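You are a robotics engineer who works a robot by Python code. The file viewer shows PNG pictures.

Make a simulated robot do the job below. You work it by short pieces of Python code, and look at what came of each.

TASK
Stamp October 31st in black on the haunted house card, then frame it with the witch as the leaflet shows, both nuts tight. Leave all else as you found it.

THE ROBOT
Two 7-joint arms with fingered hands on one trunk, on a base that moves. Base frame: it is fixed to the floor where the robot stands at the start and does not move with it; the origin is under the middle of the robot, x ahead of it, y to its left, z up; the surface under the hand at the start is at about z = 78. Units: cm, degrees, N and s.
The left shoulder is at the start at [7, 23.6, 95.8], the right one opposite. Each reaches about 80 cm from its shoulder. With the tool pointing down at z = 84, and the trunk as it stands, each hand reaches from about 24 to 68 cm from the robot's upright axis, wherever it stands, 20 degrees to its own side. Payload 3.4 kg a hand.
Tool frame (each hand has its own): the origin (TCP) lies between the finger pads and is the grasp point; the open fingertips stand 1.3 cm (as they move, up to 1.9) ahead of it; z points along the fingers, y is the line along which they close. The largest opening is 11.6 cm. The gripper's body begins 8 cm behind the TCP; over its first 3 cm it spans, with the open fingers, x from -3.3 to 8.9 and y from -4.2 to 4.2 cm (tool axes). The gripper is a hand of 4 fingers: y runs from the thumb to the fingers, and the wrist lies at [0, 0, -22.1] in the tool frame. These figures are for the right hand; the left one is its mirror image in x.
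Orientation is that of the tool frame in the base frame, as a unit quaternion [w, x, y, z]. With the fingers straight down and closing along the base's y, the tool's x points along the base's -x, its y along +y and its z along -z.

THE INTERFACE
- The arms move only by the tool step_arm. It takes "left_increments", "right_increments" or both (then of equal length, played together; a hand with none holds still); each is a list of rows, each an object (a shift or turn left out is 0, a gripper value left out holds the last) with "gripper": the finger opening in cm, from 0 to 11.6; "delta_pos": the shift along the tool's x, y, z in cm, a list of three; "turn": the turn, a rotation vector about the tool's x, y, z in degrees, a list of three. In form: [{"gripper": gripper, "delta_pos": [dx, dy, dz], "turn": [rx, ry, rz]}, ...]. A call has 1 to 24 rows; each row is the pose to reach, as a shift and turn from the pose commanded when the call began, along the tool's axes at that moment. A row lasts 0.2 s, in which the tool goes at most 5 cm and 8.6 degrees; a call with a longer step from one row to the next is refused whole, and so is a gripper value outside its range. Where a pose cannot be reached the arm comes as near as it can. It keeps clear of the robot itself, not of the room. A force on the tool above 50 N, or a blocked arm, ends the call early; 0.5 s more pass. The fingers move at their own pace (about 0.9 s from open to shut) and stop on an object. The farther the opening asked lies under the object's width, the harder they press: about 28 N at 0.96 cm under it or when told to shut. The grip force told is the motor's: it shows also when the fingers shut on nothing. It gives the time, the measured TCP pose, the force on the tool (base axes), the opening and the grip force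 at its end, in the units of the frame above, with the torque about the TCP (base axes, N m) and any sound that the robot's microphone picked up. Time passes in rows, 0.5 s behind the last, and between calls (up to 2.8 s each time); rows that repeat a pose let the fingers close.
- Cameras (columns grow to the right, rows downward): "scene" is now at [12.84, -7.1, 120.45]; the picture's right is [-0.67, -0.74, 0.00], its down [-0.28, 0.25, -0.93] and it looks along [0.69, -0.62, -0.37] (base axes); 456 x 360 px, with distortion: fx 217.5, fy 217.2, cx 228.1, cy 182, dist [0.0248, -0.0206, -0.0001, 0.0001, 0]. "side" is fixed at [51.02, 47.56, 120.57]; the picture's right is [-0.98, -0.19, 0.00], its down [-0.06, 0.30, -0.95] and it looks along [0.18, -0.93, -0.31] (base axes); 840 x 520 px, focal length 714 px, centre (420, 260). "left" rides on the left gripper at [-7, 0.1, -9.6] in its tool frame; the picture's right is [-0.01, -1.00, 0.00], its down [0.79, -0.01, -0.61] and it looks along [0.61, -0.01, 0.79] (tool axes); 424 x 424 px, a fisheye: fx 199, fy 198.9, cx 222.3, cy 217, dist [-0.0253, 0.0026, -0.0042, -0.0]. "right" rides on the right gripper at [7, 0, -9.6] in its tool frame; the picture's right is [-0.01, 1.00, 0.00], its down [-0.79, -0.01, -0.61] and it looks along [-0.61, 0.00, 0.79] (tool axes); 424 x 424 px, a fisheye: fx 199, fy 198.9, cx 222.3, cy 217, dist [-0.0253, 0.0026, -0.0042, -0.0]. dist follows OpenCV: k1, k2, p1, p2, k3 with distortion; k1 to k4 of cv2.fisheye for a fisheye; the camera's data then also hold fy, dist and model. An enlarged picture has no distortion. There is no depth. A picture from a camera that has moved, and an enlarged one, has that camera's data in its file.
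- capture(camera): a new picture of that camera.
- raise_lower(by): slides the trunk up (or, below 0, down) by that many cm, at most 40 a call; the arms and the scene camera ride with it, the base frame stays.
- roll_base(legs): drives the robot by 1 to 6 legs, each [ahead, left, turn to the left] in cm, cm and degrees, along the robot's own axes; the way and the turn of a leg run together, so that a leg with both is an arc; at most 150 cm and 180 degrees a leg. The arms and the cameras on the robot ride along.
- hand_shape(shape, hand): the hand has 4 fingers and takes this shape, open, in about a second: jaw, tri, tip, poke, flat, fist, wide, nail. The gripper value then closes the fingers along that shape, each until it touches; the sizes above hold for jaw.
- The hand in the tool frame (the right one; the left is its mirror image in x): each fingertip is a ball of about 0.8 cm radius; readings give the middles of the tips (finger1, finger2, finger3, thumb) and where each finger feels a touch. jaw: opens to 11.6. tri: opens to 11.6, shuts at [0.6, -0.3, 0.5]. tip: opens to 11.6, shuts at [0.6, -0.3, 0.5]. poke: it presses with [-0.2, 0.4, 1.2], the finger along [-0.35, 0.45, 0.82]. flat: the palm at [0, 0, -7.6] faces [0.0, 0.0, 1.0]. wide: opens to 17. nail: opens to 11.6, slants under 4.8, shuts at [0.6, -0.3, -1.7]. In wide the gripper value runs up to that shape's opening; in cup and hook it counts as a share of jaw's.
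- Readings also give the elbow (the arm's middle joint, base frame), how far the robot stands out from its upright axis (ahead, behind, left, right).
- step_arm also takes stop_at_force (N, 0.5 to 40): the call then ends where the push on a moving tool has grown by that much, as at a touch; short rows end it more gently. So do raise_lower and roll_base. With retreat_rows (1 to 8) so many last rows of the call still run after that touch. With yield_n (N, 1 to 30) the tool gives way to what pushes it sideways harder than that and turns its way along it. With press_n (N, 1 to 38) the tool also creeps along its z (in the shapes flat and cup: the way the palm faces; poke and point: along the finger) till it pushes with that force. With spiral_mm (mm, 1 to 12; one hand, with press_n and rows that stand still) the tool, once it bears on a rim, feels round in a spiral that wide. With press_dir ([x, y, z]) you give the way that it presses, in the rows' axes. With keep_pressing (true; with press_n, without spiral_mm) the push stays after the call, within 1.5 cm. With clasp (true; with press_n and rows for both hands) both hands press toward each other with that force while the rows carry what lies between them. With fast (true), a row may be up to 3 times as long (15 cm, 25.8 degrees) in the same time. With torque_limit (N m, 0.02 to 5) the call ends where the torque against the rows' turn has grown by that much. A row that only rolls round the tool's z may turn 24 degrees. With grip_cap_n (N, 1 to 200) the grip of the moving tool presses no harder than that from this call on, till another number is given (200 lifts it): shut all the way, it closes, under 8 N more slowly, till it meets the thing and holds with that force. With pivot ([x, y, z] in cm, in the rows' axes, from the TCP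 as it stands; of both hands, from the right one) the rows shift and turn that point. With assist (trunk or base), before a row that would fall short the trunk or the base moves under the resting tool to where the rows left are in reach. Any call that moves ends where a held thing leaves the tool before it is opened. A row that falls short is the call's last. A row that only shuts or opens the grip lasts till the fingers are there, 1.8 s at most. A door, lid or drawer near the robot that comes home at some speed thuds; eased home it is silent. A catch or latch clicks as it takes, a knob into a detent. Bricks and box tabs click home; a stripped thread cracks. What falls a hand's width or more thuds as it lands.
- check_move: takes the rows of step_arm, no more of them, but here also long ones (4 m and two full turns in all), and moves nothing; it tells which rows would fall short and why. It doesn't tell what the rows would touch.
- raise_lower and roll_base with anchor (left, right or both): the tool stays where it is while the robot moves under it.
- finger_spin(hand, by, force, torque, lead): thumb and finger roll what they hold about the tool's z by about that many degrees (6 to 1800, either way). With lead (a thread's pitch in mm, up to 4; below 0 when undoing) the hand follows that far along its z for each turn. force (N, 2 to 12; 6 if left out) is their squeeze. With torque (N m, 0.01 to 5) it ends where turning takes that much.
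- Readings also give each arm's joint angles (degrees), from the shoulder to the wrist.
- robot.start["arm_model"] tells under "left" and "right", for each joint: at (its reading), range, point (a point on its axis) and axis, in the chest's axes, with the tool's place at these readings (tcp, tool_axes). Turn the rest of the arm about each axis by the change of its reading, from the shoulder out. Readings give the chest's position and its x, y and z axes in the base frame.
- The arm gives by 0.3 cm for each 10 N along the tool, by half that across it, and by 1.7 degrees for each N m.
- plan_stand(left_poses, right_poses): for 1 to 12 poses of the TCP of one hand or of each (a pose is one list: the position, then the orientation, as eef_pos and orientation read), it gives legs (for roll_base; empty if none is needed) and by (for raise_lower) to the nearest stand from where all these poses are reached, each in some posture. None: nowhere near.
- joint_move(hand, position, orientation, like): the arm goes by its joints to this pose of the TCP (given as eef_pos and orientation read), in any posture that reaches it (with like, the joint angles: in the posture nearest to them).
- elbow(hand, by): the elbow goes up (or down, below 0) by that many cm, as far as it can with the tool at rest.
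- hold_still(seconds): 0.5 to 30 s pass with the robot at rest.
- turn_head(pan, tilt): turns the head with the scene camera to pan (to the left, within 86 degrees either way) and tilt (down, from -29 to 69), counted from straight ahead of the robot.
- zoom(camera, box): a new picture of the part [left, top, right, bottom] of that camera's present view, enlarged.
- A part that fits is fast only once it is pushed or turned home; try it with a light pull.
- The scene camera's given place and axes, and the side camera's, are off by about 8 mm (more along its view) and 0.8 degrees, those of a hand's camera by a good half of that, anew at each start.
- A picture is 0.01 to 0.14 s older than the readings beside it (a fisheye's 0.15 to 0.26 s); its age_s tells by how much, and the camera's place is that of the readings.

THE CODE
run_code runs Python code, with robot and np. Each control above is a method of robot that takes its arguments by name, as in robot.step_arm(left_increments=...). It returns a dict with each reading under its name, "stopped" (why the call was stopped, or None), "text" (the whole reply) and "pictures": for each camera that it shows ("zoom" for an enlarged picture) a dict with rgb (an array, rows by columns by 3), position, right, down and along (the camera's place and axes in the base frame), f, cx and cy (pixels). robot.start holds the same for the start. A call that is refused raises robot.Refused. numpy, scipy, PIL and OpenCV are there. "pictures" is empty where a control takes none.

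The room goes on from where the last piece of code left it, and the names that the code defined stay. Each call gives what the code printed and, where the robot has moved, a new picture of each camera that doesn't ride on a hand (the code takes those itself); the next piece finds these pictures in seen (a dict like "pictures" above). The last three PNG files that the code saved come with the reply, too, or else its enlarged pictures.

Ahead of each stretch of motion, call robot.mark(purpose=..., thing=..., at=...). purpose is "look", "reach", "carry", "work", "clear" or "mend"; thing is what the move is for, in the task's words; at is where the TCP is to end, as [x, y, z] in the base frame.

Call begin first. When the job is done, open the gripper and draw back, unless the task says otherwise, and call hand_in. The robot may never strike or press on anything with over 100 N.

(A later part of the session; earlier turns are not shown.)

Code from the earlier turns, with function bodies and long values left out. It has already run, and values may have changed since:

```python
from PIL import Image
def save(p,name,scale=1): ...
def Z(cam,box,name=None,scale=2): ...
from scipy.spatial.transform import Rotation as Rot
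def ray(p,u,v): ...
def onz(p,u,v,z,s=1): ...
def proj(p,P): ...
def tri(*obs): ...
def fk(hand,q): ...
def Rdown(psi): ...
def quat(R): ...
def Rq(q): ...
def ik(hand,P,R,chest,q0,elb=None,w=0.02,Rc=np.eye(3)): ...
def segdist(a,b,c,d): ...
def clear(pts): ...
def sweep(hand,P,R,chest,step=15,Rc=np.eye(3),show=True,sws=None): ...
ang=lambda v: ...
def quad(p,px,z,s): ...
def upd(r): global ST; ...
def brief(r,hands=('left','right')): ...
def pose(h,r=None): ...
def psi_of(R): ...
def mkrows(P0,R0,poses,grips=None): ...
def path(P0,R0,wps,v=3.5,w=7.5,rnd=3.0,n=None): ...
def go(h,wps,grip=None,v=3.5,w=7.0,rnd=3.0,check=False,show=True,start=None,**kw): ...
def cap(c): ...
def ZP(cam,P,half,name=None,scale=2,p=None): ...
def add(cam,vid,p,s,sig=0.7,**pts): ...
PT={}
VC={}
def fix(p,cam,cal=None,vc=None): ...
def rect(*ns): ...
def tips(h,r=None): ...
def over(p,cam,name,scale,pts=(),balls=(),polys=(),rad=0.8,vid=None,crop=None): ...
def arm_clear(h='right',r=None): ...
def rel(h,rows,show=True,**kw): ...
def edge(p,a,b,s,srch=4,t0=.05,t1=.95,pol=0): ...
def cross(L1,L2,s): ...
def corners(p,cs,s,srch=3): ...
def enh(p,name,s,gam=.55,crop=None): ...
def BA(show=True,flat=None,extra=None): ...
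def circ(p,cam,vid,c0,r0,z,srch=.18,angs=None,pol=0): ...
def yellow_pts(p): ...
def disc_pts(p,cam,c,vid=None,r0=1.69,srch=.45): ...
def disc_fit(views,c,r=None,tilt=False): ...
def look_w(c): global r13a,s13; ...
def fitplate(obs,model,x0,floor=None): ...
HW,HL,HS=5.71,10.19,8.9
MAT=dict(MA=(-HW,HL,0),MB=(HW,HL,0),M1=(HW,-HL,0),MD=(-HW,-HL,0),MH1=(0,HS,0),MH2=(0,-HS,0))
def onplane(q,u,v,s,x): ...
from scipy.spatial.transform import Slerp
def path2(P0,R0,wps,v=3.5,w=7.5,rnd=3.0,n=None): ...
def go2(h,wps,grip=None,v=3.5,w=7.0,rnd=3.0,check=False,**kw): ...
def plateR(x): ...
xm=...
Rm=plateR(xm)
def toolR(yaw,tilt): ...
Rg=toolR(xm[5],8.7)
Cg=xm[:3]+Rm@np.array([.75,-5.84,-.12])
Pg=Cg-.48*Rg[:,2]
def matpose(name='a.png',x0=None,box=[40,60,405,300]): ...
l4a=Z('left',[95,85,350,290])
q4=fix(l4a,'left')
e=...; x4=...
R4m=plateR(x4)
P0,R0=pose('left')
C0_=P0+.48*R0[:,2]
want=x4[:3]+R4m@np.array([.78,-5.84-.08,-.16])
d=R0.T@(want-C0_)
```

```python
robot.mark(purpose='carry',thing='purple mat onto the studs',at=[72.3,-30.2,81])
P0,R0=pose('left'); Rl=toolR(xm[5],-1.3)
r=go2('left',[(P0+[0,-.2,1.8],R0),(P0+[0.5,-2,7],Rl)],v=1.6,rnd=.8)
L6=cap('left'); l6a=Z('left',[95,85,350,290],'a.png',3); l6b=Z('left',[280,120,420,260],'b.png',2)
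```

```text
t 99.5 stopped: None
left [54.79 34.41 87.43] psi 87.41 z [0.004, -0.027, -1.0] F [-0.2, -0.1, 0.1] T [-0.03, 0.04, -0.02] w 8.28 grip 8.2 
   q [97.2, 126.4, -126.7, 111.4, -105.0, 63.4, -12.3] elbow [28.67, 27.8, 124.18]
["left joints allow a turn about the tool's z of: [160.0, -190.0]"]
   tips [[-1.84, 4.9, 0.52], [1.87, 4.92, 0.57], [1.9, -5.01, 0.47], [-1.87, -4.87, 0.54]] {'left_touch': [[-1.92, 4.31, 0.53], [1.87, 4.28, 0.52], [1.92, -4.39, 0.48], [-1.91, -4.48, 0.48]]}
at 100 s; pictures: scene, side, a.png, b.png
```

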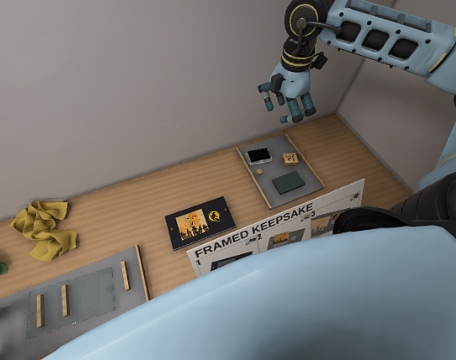

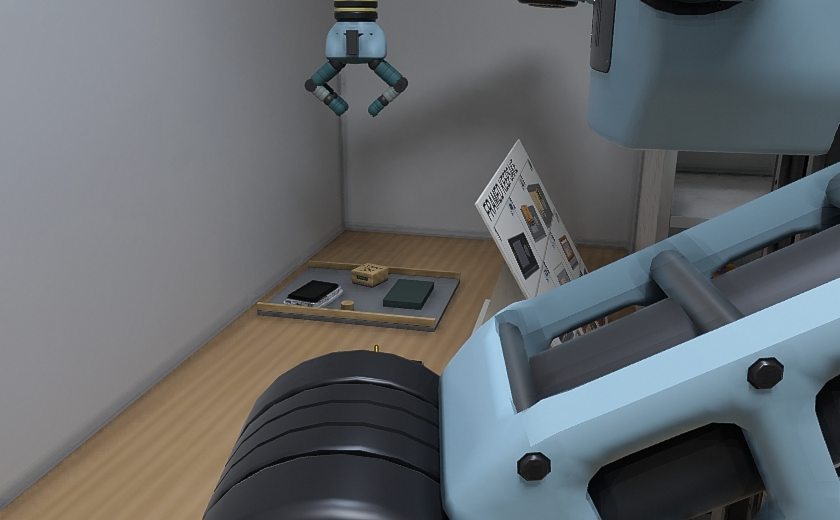

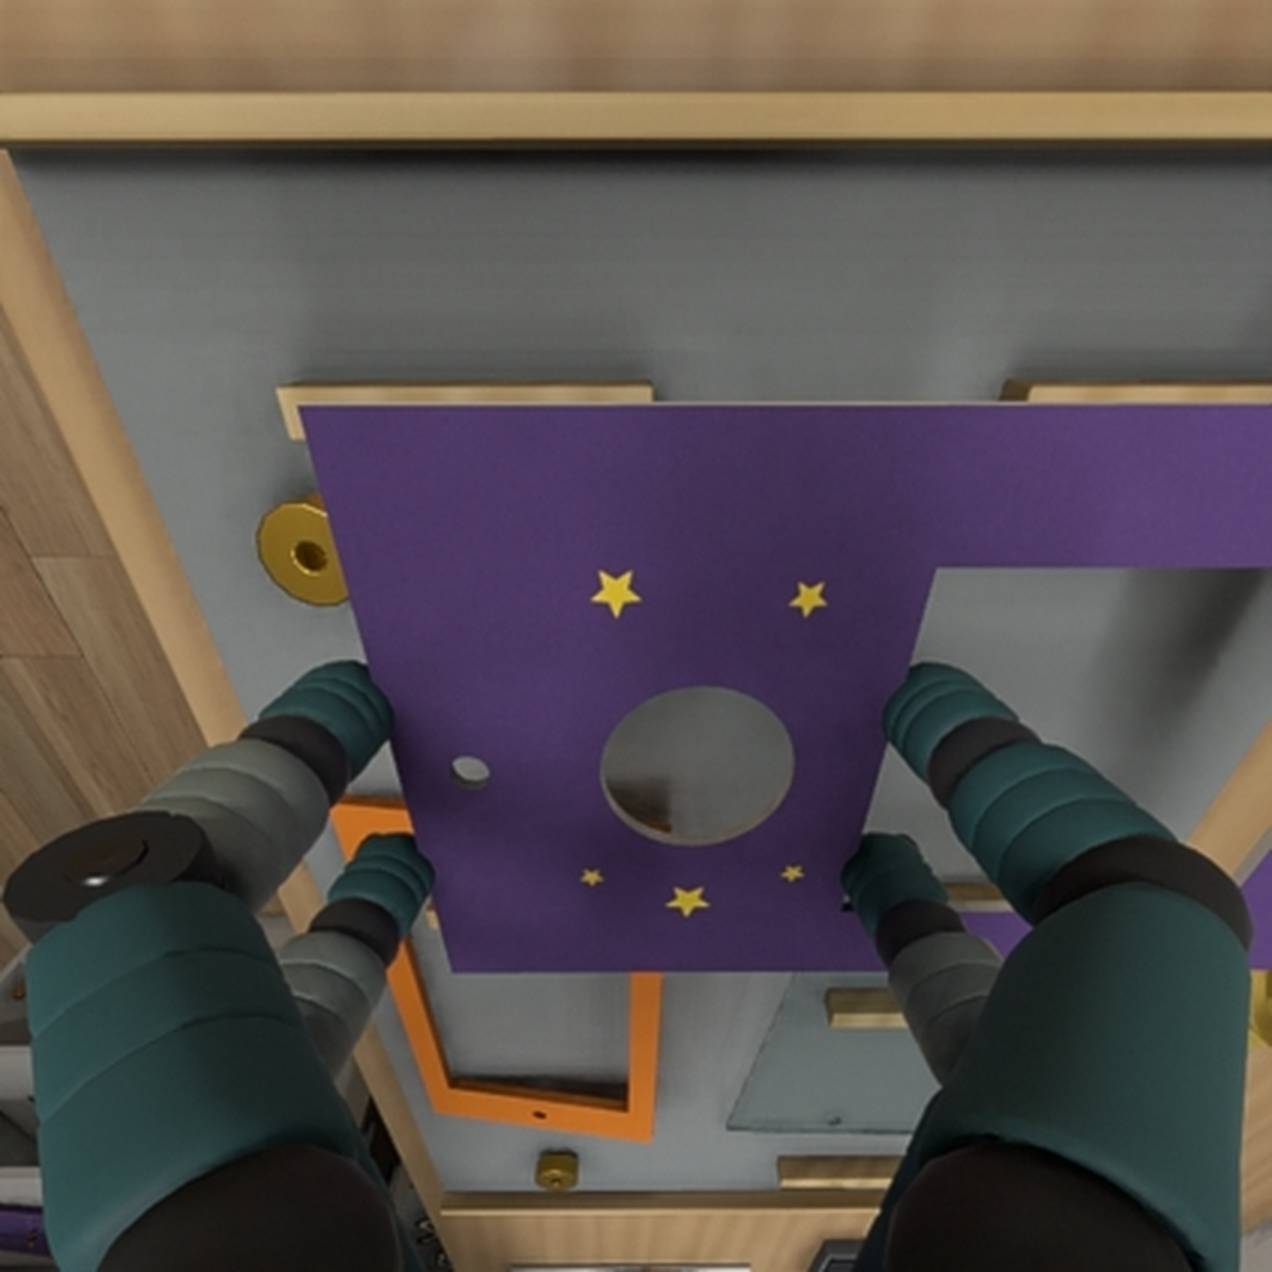

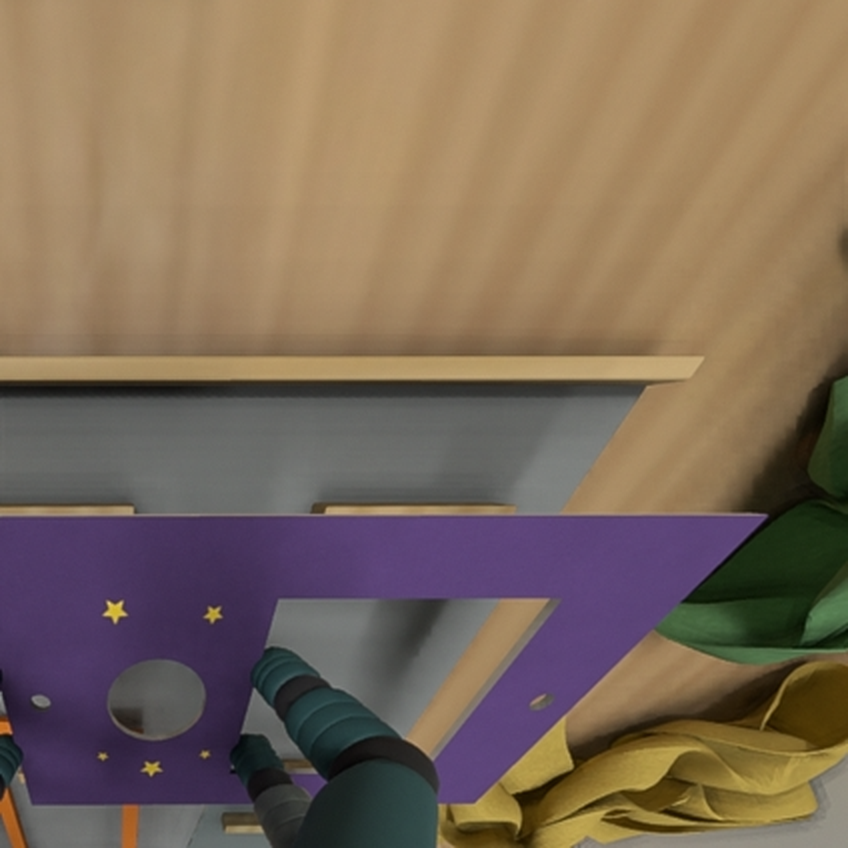

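```python
def T_of(x): 
    T=np.eye(4); T[:3,:3]=plateR(x); T[:3,3]=x[:3]; return T
def T_hand(h,r=None):
    P,R=pose(h,r); T=np.eye(4); T[:3,:3]=R; T[:3,3]=P; return T
qa,qb=fix(l6a,'left'),fix(l6b,'left'); P0,R0=pose('left')
x6,e=fitplate([(qa,'MD',299,406,3),(qa,'M1',453,972,3),(qa,'MH2',470,772,3),(qa,'MW4',936,568,3),(qb,'MA',767,515,2),(qb,'MH1',541,702,2),(qb,'MW1',560,599,2),(qb,'MB',475,803,2)],MAT,[60.6,35,87,0,0,-92.4]); print(x6,e)
G_mat=np.linalg.inv(T_hand('left'))@T_of(x6); print(G_mat.round(3))
Tm=(PT['T1']+PT['T2'])/2; yawB=ang(PT['T1']-PT['T2'])-90; print(Tm,yawB,np.linalg.norm(PT['T1']-PT['T2']))
def hand_for(G,z,yaw=None,xy=None):
    x=np.array([*(Tm[:2] if xy is None else xy),z,0,0,yawB if yaw is None else yaw]); T=T_of(x)@np.linalg.inv(G); return T[:3,3],T[:3,:3]
Pe,Re=hand_for(G_mat,82.75); print(Pe,psi_of(Re),Re[:,2])
Rmid=Slerp([0,1],Rot.from_matrix([R0,Re]))([.35,.8]).as_matrix()
wp=[([66,15,87.5],Rmid[0]),([72.5,-8,87],Rmid[1]),(Pe+[0,0,2.4],Re),(Pe,Re)]
go2('left',wp,v=3.7,rnd=5,check=True)
Pf,Rf=hand_for(G_mat,80.5); go2('left',wp[:-1]+[(Pf,Rf)],v=3.7,rnd=5,check=True)
```

```text
[ 60.88  34.67  87.06  -0.17  -0.25 -92.25] 0.24
[[ 1.   -0.01  0.02 -0.55]
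 [-0.01 -1.   -0.01 -6.07]
 [ 0.02  0.01 -1.    0.39]
 [ 0.    0.    0.    1.  ]]
[ 71.99 -24.24  81.72] -3.939668607956989 17.818857052216504
[ 72.08 -30.34  83.1 ] 175.72471822449538 [ 0.02  0.01 -1.  ]
22 every row is in reach
left fingertips at the last pose, as now bent (base frame): [[69.7, -35.2, 82.2], [73.5, -35.5, 82.3], [74.3, -25.6, 82.4], [70.5, -25.4, 82.3]]
22 every row is in reach
left fingertips at the last pose, as now bent (base frame): [[69.7, -35.2, 79.9], [73.5, -35.5, 80.0], [74.3, -25.6, 80.1], [70.5, -25.4, 80.0]]
at 100 s; pictures: scene, side
```

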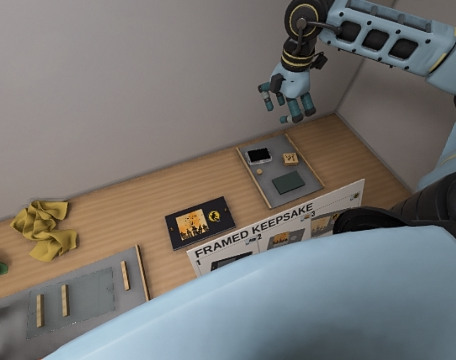

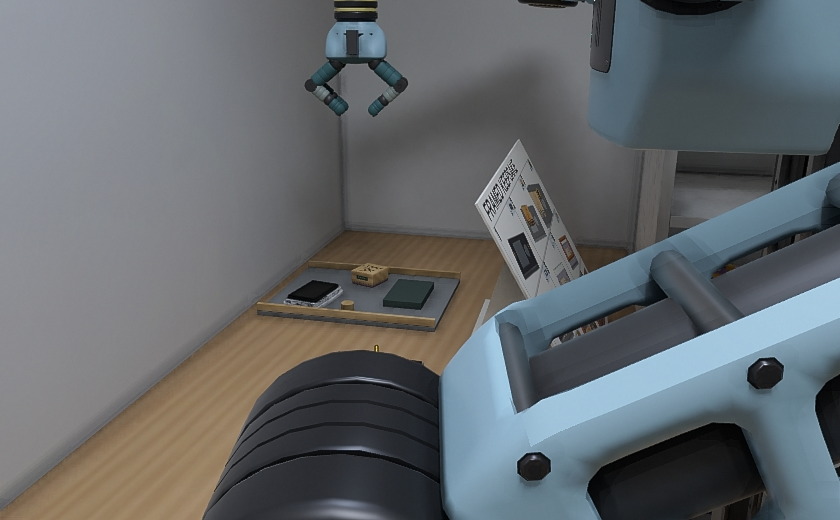

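```python
r=go2('left',wp,v=3.7,rnd=5); print('clear',arm_clear('left'))
L7=cap('left'); l7a=Z('left',[95,85,350,290],'a.png',3)
s7=ZP('side',[72,-24,81.5],100,'b.png',1.5)
c7=ZP('scene',[72,-24,81.5],40,'c.png',2.5)
```

```text
t 105.0 stopped: None
left [ 71.81 -30.48  82.75] psi 175.65 z [0.016, 0.009, -1.0] F [-0.1, 0.3, 0.0] T [-0.03, -0.04, 0.02] w 8.27 grip 8.7 
   q [63.2, -7.3, -103.1, 70.1, -114.1, 73.5, 170.6] elbow [65.58, -2.1, 115.15]
["left joints allow a turn about the tool's z of: [340.0, 0.0]"]
   tips [[-1.84, 4.9, 0.52], [1.87, 4.92, 0.57], [1.93, -4.91, 0.49], [-1.87, -4.87, 0.54]] {'left_touch': [[-1.91, 4.33, 0.49], [1.93, 4.32, 0.46], [1.98, -4.37, 0.6], [-1.94, -4.43, 0.44]]}
clear 12.4
at 105 s; pictures: scene, side, a.png, b.png, c.png
```

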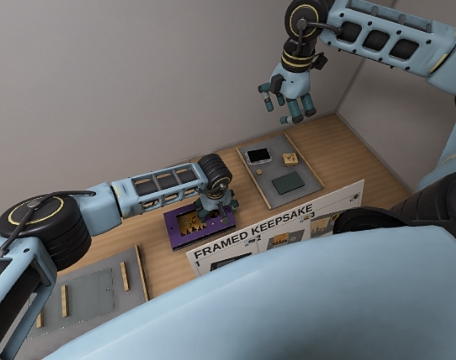

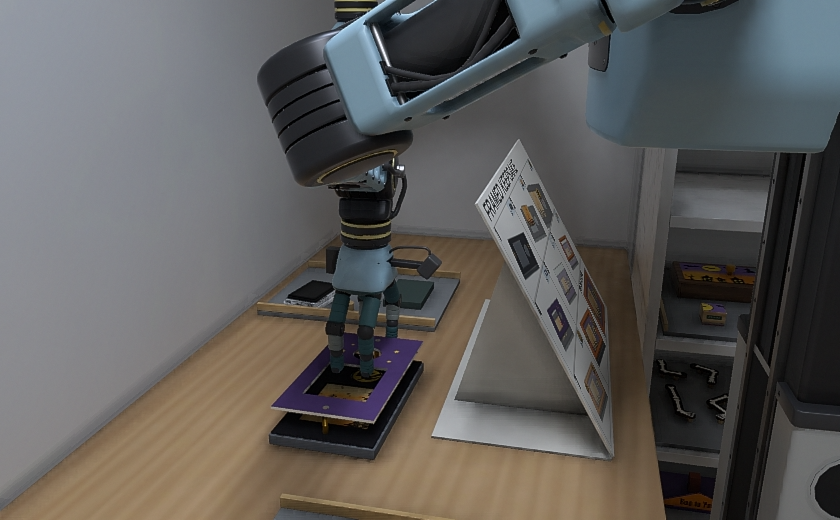

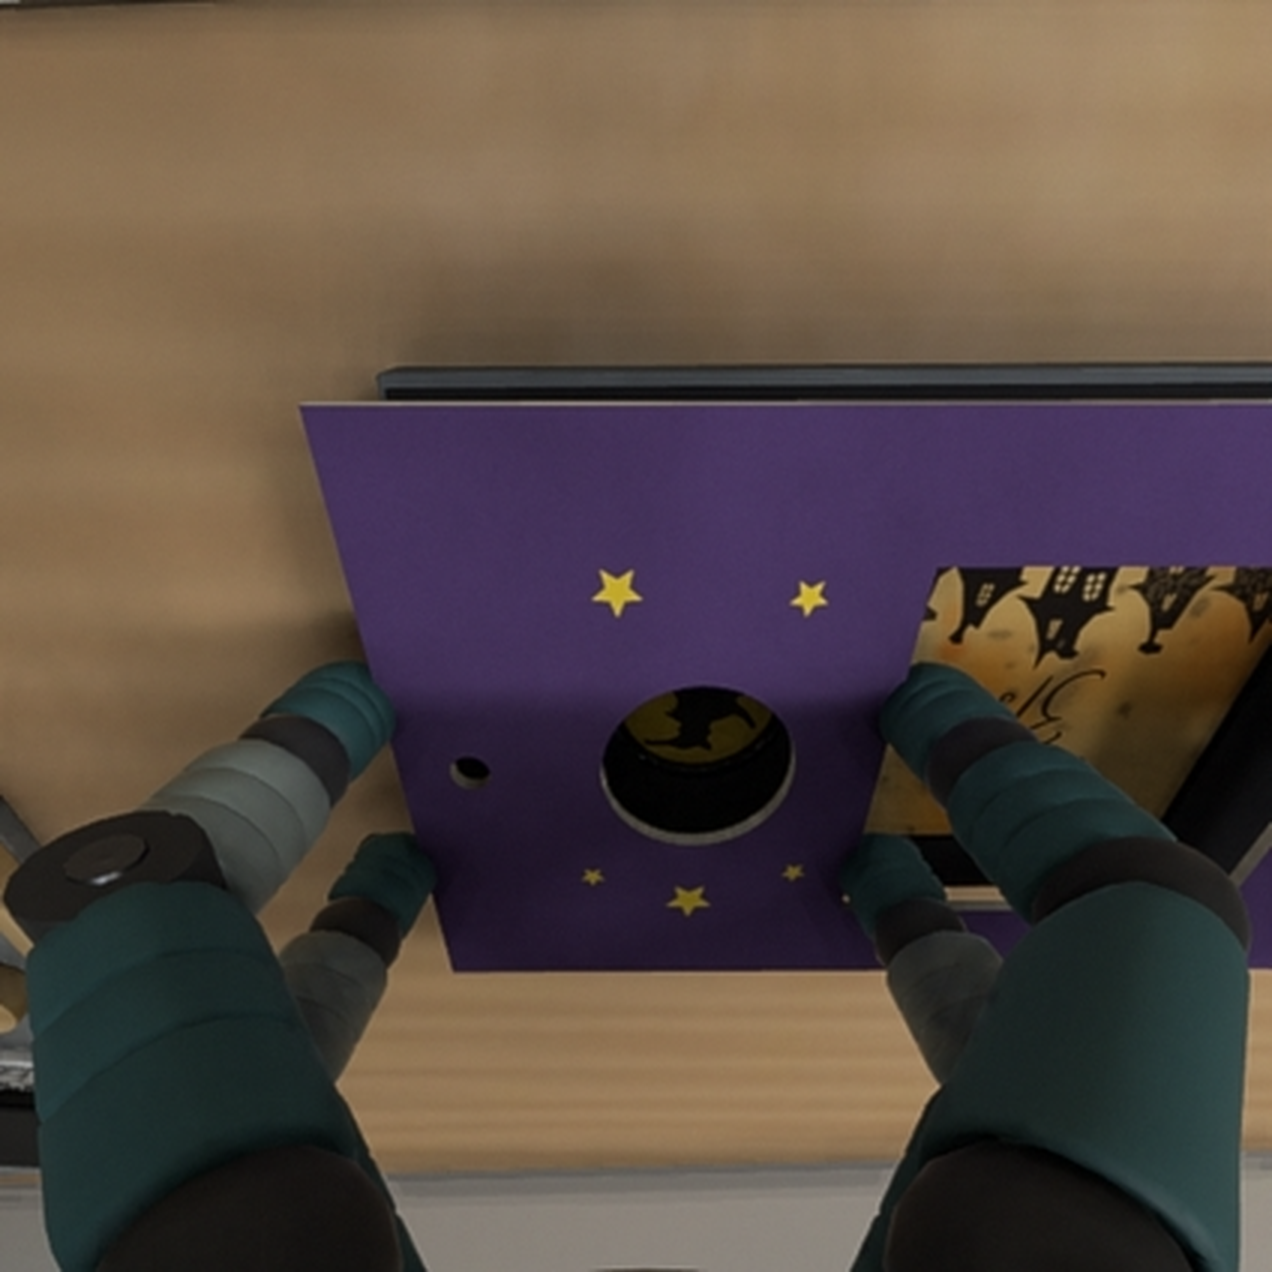

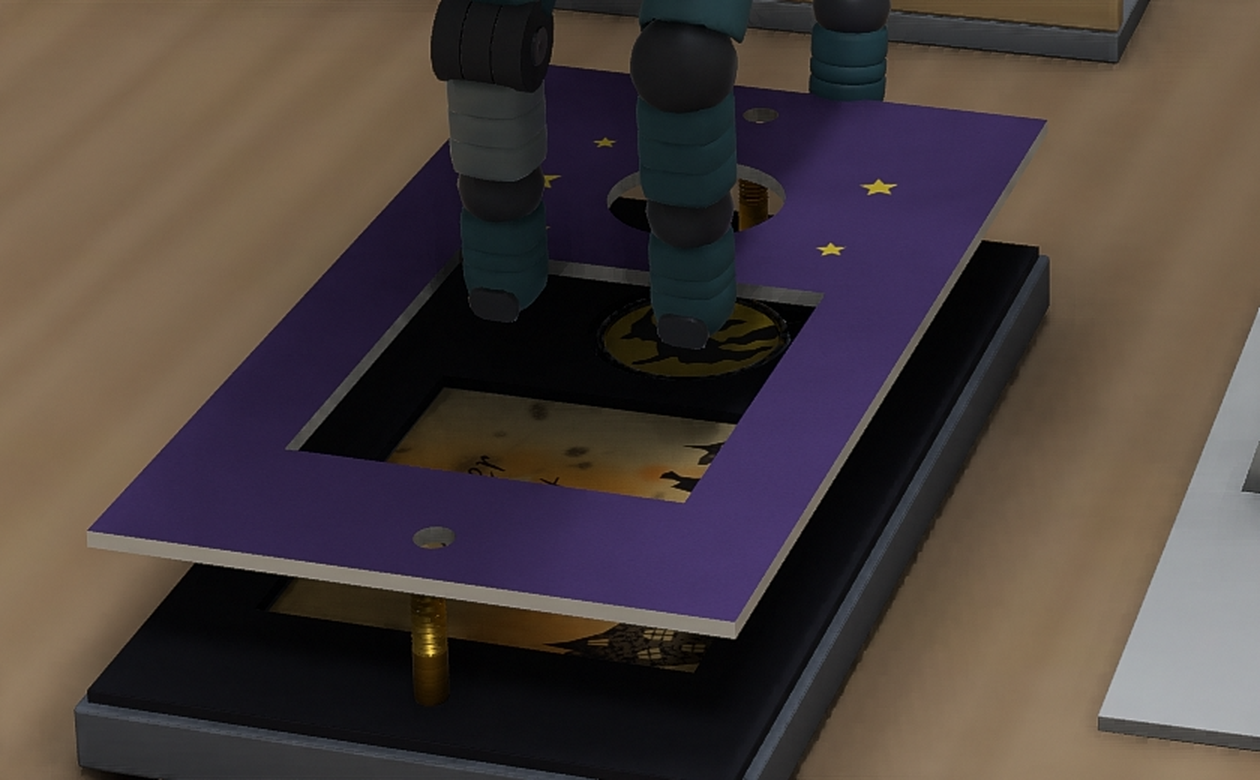

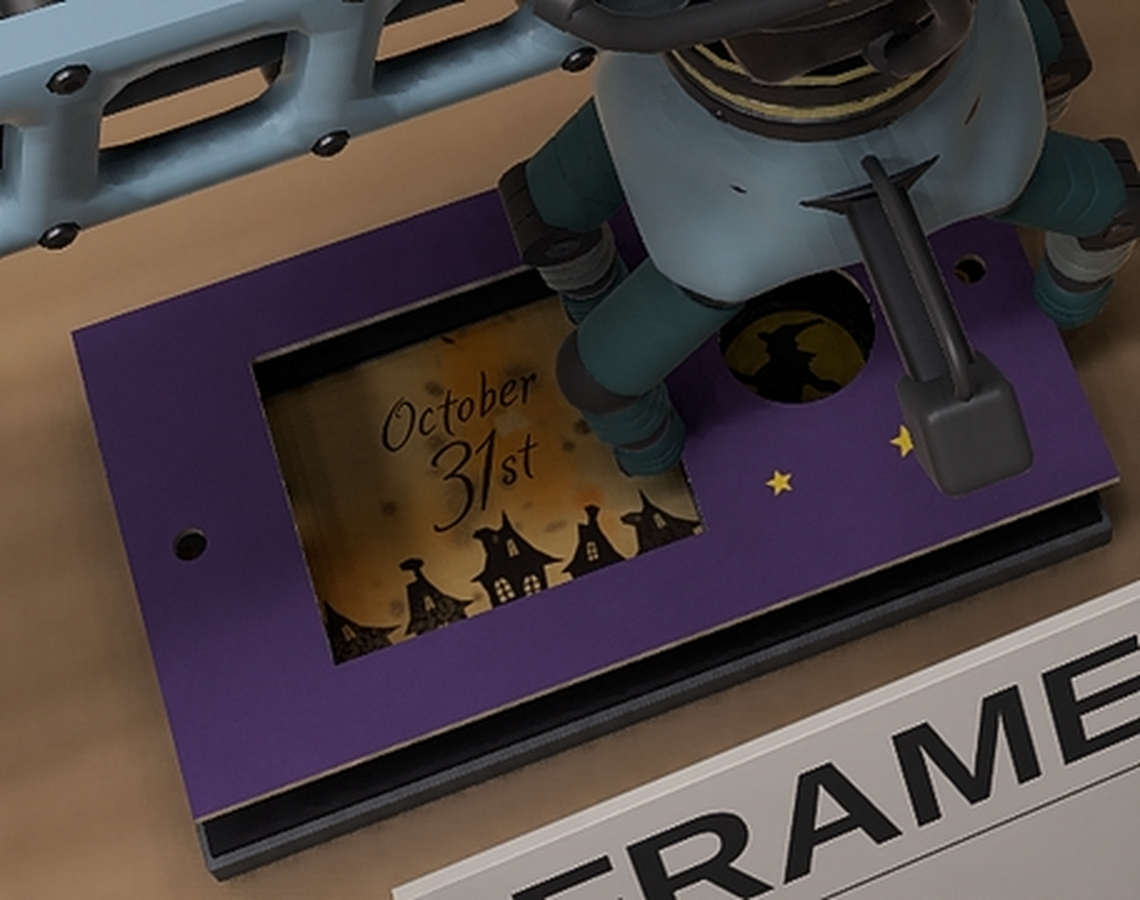

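```python
add('scene','C7',c7,2.5,B2=(217,859),B3=(1104,519))
add('side','S',s7,1.5,1.2,B1=(88,694),B3=(1039,247))
so=dict(MB=(88,530),MA=(736,622),MD=(1047,121),MH1=(433,537),MH2=(760,116),MW2=(286,449),MW1=(686,503),MW4=(827,293))
co=dict(MB=(72,332),MA=(194,818),MD=(1119,478),MH1=(190,544),MH2=(970,269),MW2=(249,358),MW1=(334,666),MW4=(706,532))
BA(show='TB')
def heldfit(model,x0,*views):
    obs=[]
    for p,cam,vid,s,d in views:
        q=fix(p,cam,vc=VC.get(vid)); obs+=[(q,n,u,v,s) for n,(u,v) in d.items()]
    x,e=fitplate(obs,model,x0); R=plateR(x)
    h1=x[:3]+R@np.array([0,HS,0]); h2=x[:3]-R@np.array([0,HS,0])
    print(x,'rms',e,'| hole1-stud',h1-PT['T1'],'hole2-stud',h2-PT['T2']); return x
x7=heldfit(MAT,[72,-24.3,82.5,0,0,-4],(s7,'side','S',1.5,so),(c7,'scene','C7',2.5,co))
heldfit(MAT,x7,(s7,'side','S',1.5,so)); heldfit(MAT,x7,(c7,'scene','C7',2.5,co))
print('by the hand',(T_hand('left')@G_mat)[:3,3], VC['C7'])
print('stud width',np.linalg.norm(onz(fix(s7,'side'),412,670,80.3,1.5)-onz(fix(s7,'side'),449,670,80.3,1.5)))
```

```text
rms 0.58 side [ 0.09 -0.02 -0.74 -0.31  0.37 -0.04] scene [ 0.22  0.51 -1.16  0.22 -0.18 -0.22] right [-0.17 -0.15  0.33 -0.3  -0.17  0.25] left [ 0.19 -0.25 -0.34  0.11 -0.28  0.08]
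  off S H4 [-3.79 -1.44]
B1 [ 78.4  -14.43  79.54] +- [0.05 0.06 0.07]
B2 [ 66.97 -13.66  79.53] +- [0.05 0.06 0.07]
B3 [ 65.57 -34.    79.55] +- [0.04 0.05 0.07]
B4 [ 76.97 -34.83  79.54] +- [0.04 0.05 0.07]
T1 [ 72.61 -15.35  81.72] +- [0.05 0.06 0.07]
T2 [ 71.39 -33.13  81.72] +- [0.04 0.04 0.06]
[ 71.89 -24.45  82.39   0.51   0.04  -4.19] rms 0.67 | hole1-stud [-0.07 -0.23  0.75] hole2-stud [-0.15 -0.2   0.59]
[ 71.85 -24.35  82.45   0.55   0.02  -4.13] rms 0.54 | hole1-stud [-0.12 -0.13  0.81] hole2-stud [-0.18 -0.1   0.64]
[ 71.9  -24.45  82.47   0.35   0.28  -4.34] rms 0.33 | hole1-stud [-0.04 -0.23  0.8 ] hole2-stud [-0.16 -0.2   0.69]
by the hand [ 71.73 -24.38  82.42] [-0.   -0.   -0.01  0.01 -0.01  0.04]
stud width 0.6207678398636625
at 105 s; pictures: none, as the robot has not moved
```

```python
def corr_rows(h,xnow,xwant,ks=(.5,.85,1)):
    Th=T_hand(h); D=np.linalg.inv(Th)@T_of(xwant)@np.linalg.inv(T_of(xnow))@Th
    d=D[:3,3]; rv=np.degrees(Rot.from_matrix(D[:3,:3]).as_rotvec()); print('shift',d,'turn',rv)
    return [{'delta_pos':[float(x) for x in d*k],'turn':[float(x) for x in rv*k]} for k in ks]
Tm=(PT['T1']+PT['T2'])/2; yawB=ang(PT['T1']-PT['T2'])-90
r=rel('left',corr_rows('left',x7,np.array([Tm[0],Tm[1],Tm[2]+.45,0,0,yawB])))
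def auto_obs(p,cam,vid,model,x,edges,srch=3):
    """sub-pixel edge points of the plate's straight edges, for a pose fit"""
    q=fix(p,cam,vc=VC.get(vid)); R=plateR(x); out=[]
    for a,b,t0,t1 in edges:
        A=x[:3]+R@np.array(model[a]); B=x[:3]+R@np.array(model[b]); uv=proj(q,[A+(B-A)*t0,A+(B-A)*t1])
        out.append((q,a,b,t0,t1,edge(p,uv[0],uv[1],1,srch,0,1)))
    return out
s8=ZP('side',[72,-24,81.5],100,'b.png',1.5)
c8=ZP('scene',[72,-24,81.5],40,'c.png',2.5)
```

```text
shift [ 0.12 -0.23  0.17] turn [-0.5   0.04 -0.26]
t 106.0 stopped: None
left [ 72.13 -30.35  82.63] psi 175.64 z [0.024, -0.001, -1.0] F [0.3, -0.9, -1.1] T [-0.01, 0.0, -0.03] w 8.27 grip 8.2 
   q [63.1, -6.4, -103.1, 70.9, -114.6, 72.7, 170.6] elbow [65.93, -1.83, 114.88]
["left joints allow a turn about the tool's z of: [340.0, 0.0]"]
   tips [[-1.84, 4.9, 0.52], [1.87, 4.92, 0.57], [1.93, -4.91, 0.49], [-1.87, -4.87, 0.54]] {'left_touch': [[-1.94, 4.26, 0.5], [1.88, 4.31, 0.43], [1.89, -4.39, 0.52], [-1.93, -4.42, 0.53]]}
at 106 s; pictures: scene, side, b.png, c.png
```

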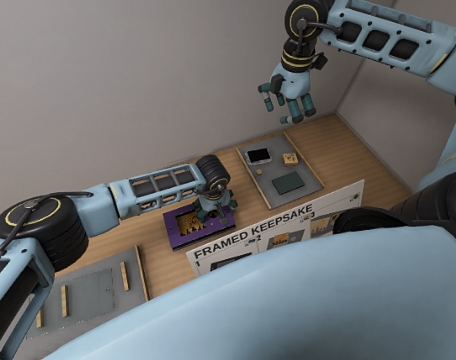

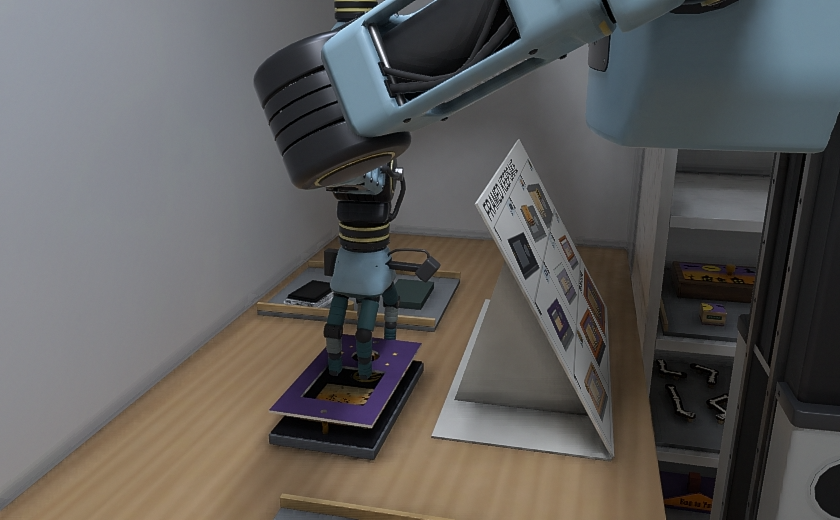

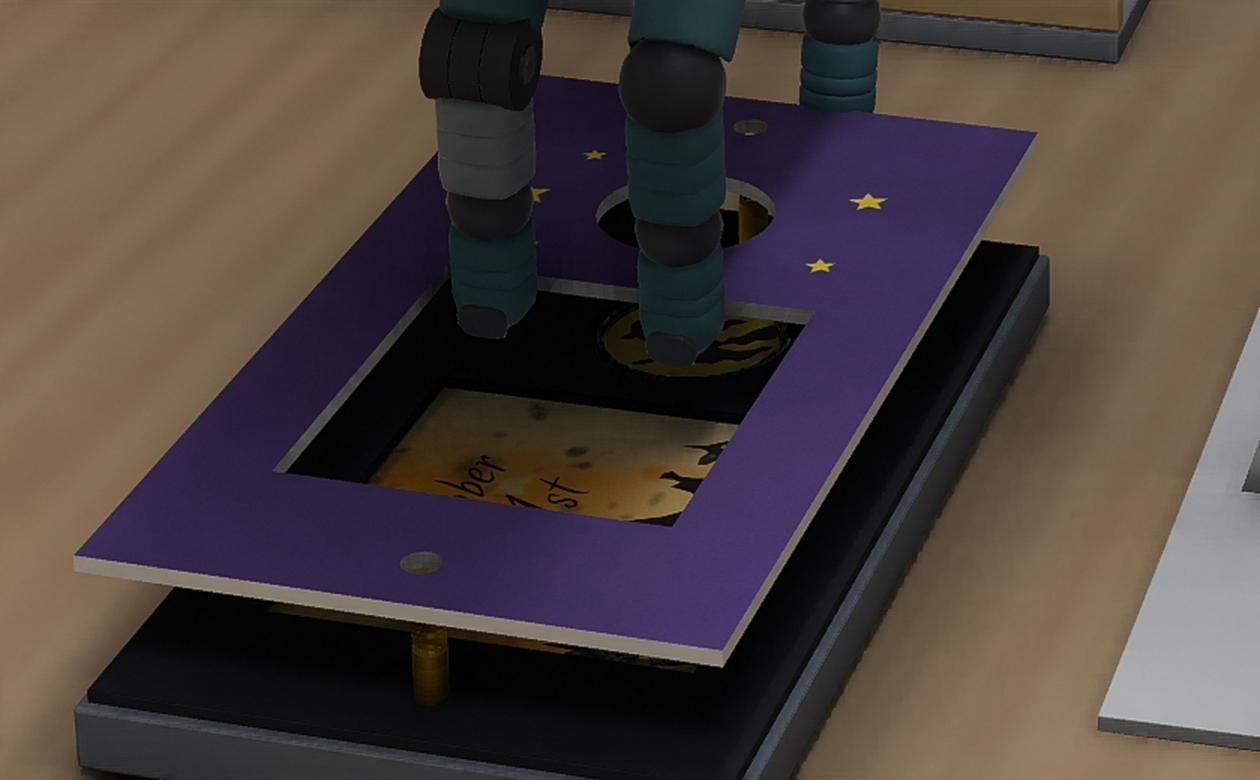

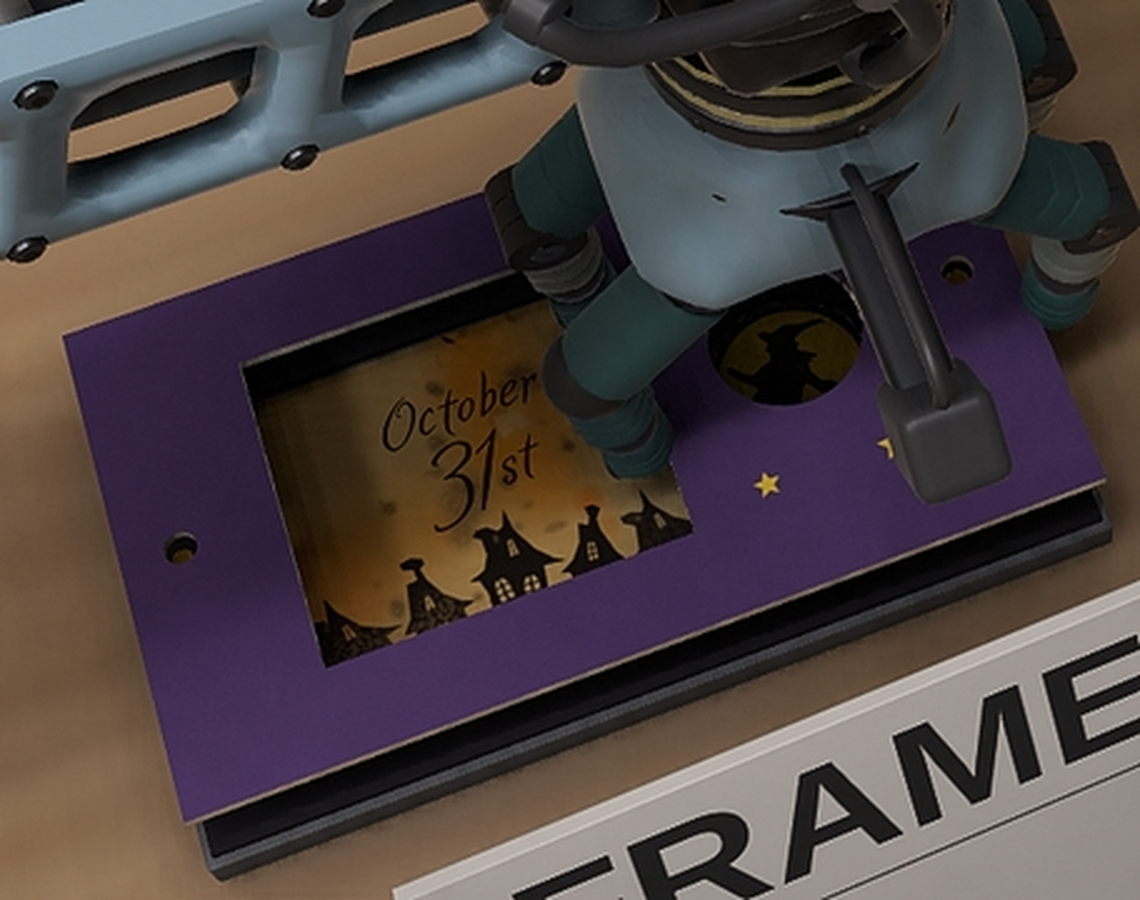

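```python
add('scene','C8',c8,2.5,B2=(217,859),B3=(1104,519)); BA(show=False)
so=dict(MB=(75,555),MA=(724,651),MD=(1037,132),MH1=(421,563),MH2=(750,127),MW2=(273,471),MW1=(675,526),MW4=(815,311))
co=dict(MB=(62,337),MA=(184,820),MD=(1105,479),MH1=(181,549),MH2=(956,270),MW2=(239,363),MW1=(326,668),MW4=(694,533))
x8=heldfit(MAT,x7,(s8,'side','S',1.5,so),(c8,'scene','C8',2.5,co))
heldfit(MAT,x8,(s8,'side','S',1.5,so)); heldfit(MAT,x8,(c8,'scene','C8',2.5,co))
a=ZP('scene',PT['T1'],38,None); b=ZP('scene',PT['T2'],38,None)
def crop_about(p,cam,P,h=22,s=12,gam=.6):
    u,v=proj(fix(p,cam),P)[0].round().astype(int); im=(255*(np.array(p['rgb'])[v-h:v+h,u-h:u+h]/255.)**gam).astype(np.uint8)
    return np.array(Image.fromarray(im).resize((2*h*s,2*h*s),Image.BICUBIC))
Image.fromarray(np.hstack([crop_about(a,'scene',PT['T1']),crop_about(b,'scene',PT['T2'])])).save('a.png')
```

```text
rms 0.57 side [ 0.09 -0.02 -0.74 -0.32  0.37 -0.04] scene [ 0.22  0.51 -1.17  0.22 -0.18 -0.2 ] right [-0.17 -0.15  0.33 -0.3  -0.17  0.26] left [ 0.19 -0.25 -0.34  0.11 -0.28  0.08]
  off S H4 [-3.79 -1.45]
[ 72.04 -24.2   82.15  -0.17  -0.22  -4.14] rms 0.65 | hole1-stud [0.08 0.02 0.39] hole2-stud [0.02 0.05 0.45]
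[ 71.99 -24.06  82.22  -0.11  -0.24  -4.07] rms 0.41 | hole1-stud [0.02 0.16 0.48] hole2-stud [-0.02  0.19  0.51]
[ 72.09 -24.21  82.12   0.39   0.36  -4.07] rms 0.32 | hole1-stud [0.11 0.02 0.46] hole2-stud [0.07 0.04 0.34]
at 106 s; pictures: a.png
```

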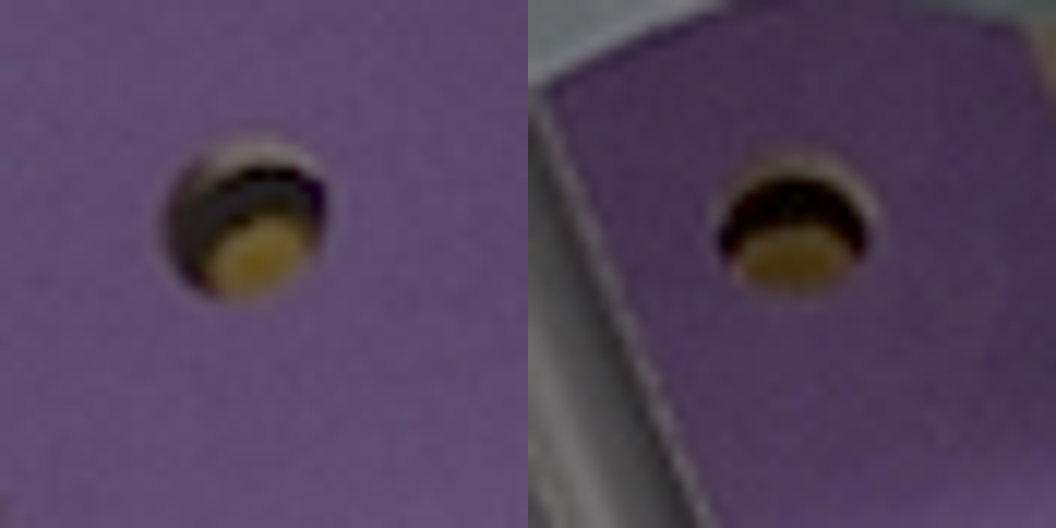

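```python
def down_rows(h,xnow,zs,keep_tilt=True):
    rows=[]; Th=T_hand(h)
    for z in zs:
        xw=np.array([Tm[0],Tm[1],z,*xnow[3:]]); D=np.linalg.inv(Th)@T_of(xw)@np.linalg.inv(T_of(xnow))@Th
        rows.append({'delta_pos':[float(x) for x in D[:3,3]]})
    return rows
r=rel('left',down_rows('left',x8,[82.05,81.85,81.6,81.3,80.95,80.7,80.55]),stop_at_force=2.5)
s8=ZP('side',[72,-24,81],100,'b.png',1.5)
c8=ZP('scene',[72,-24,81],40,'c.png',2.5)
```

```text
t 108.0 stopped: stopped in row 7 (left hand): the force on the tool changed by as much as was asked; the commanded pose now lies on the row's line, as far along as the tool got
left [ 72.13 -30.14  81.35] psi 175.76 z [0.024, 0.001, -1.0] F [0.0, 1.0, 0.5] T [-0.02, 0.03, 0.04] w 8.28 grip 8.5 
   q [61.6, -7.5, -103.8, 68.0, -115.1, 71.3, 169.6] elbow [65.85, -2.12, 114.28]
["left joints allow a turn about the tool's z of: [340.0, -20.0]", "stopped in row 7 (left hand): the force on the tool changed by as much as was asked; the commanded pose now lies on the row's line, as far along as the tool got"]
   tips [[-1.84, 4.9, 0.52], [1.86, 4.71, 0.46], [1.89, -5.0, 0.53], [-1.87, -4.87, 0.54]] {'left_touch': [[-1.95, 4.27, 0.47], [1.9, 4.35, 0.5], [1.91, -4.3, 0.44], [-1.91, -4.41, 0.47]]}
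at 108 s; pictures: scene, side, b.png, c.png
```

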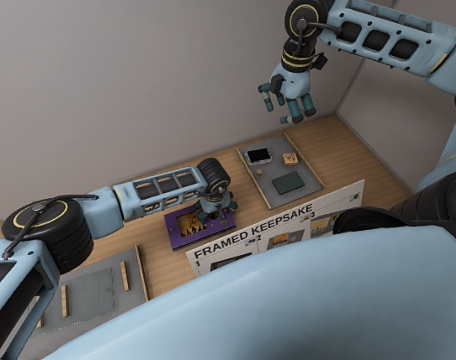

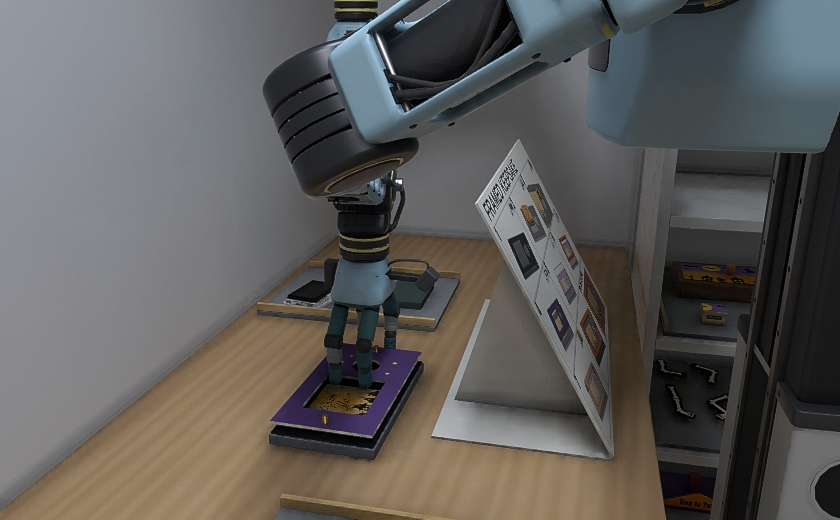

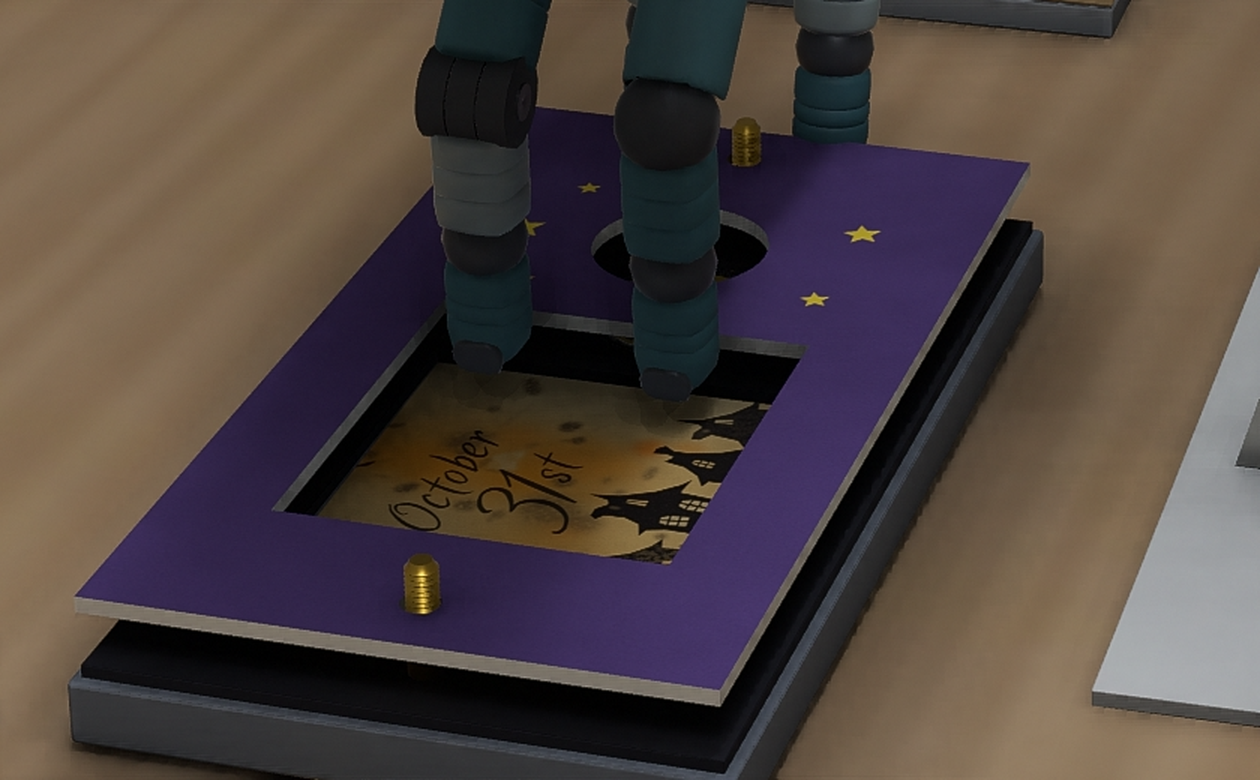

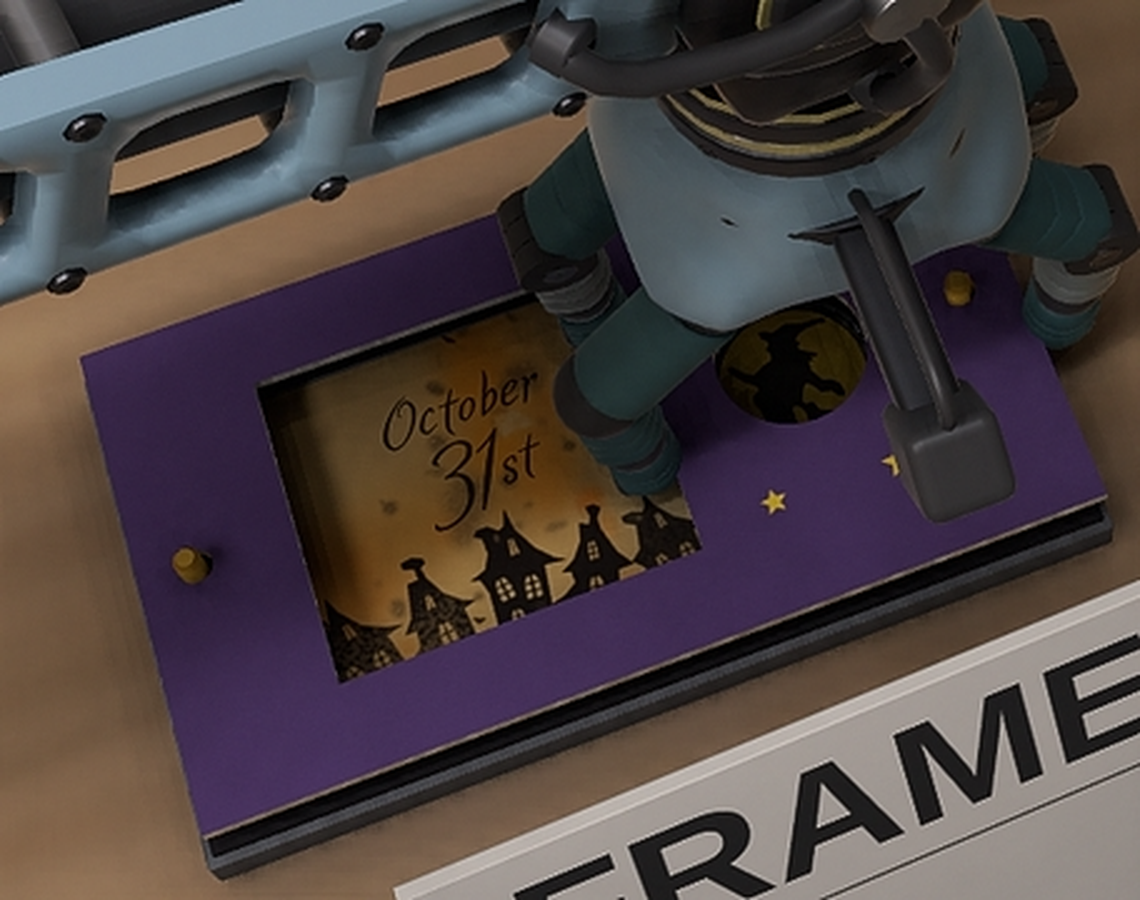

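```python
r=rel('left',[{'delta_pos':[-.024*z,.03,z]} for z in (.25,.45,.58)]+[{'delta_pos':[-.014,.03,.58]},{'delta_pos':[-.014,.03,.58],'gripper':9.2},{'delta_pos':[-.014,.03,.58],'gripper':9.2}],stop_at_force=5)
s8=ZP('side',[72,-24,80.5],100,'b.png',1.5)
```

```text
t 109.2 stopped: stopped in row 3 (left hand): the force on the tool changed by as much as was asked; the commanded pose now lies on the row's line, as far along as the tool got
left [ 72.14 -30.24  81.19] psi 175.76 z [0.024, -0.001, -1.0] F [-1.0, 3.1, -1.8] T [-0.09, 0.03, 0.02] w 8.3 grip 8.2 
   q [61.5, -7.4, -103.9, 68.0, -115.2, 71.1, 169.6] elbow [65.47, -2.3, 114.42]
["left joints allow a turn about the tool's z of: [340.0, -20.0]", "stopped in row 3 (left hand): the force on the tool changed by as much as was asked; the commanded pose now lies on the row's line, as far along as the tool got"]
   tips [[-1.84, 4.9, 0.52], [1.86, 4.71, 0.46], [1.89, -5.0, 0.53], [-1.87, -4.87, 0.54]] {'left_touch': [[-1.85, 4.38, 0.52], [1.92, 4.31, 0.43], [1.86, -4.38, 0.52], [-1.88, -4.41, 0.49]]}
at 109 s; pictures: scene, side, b.png
```

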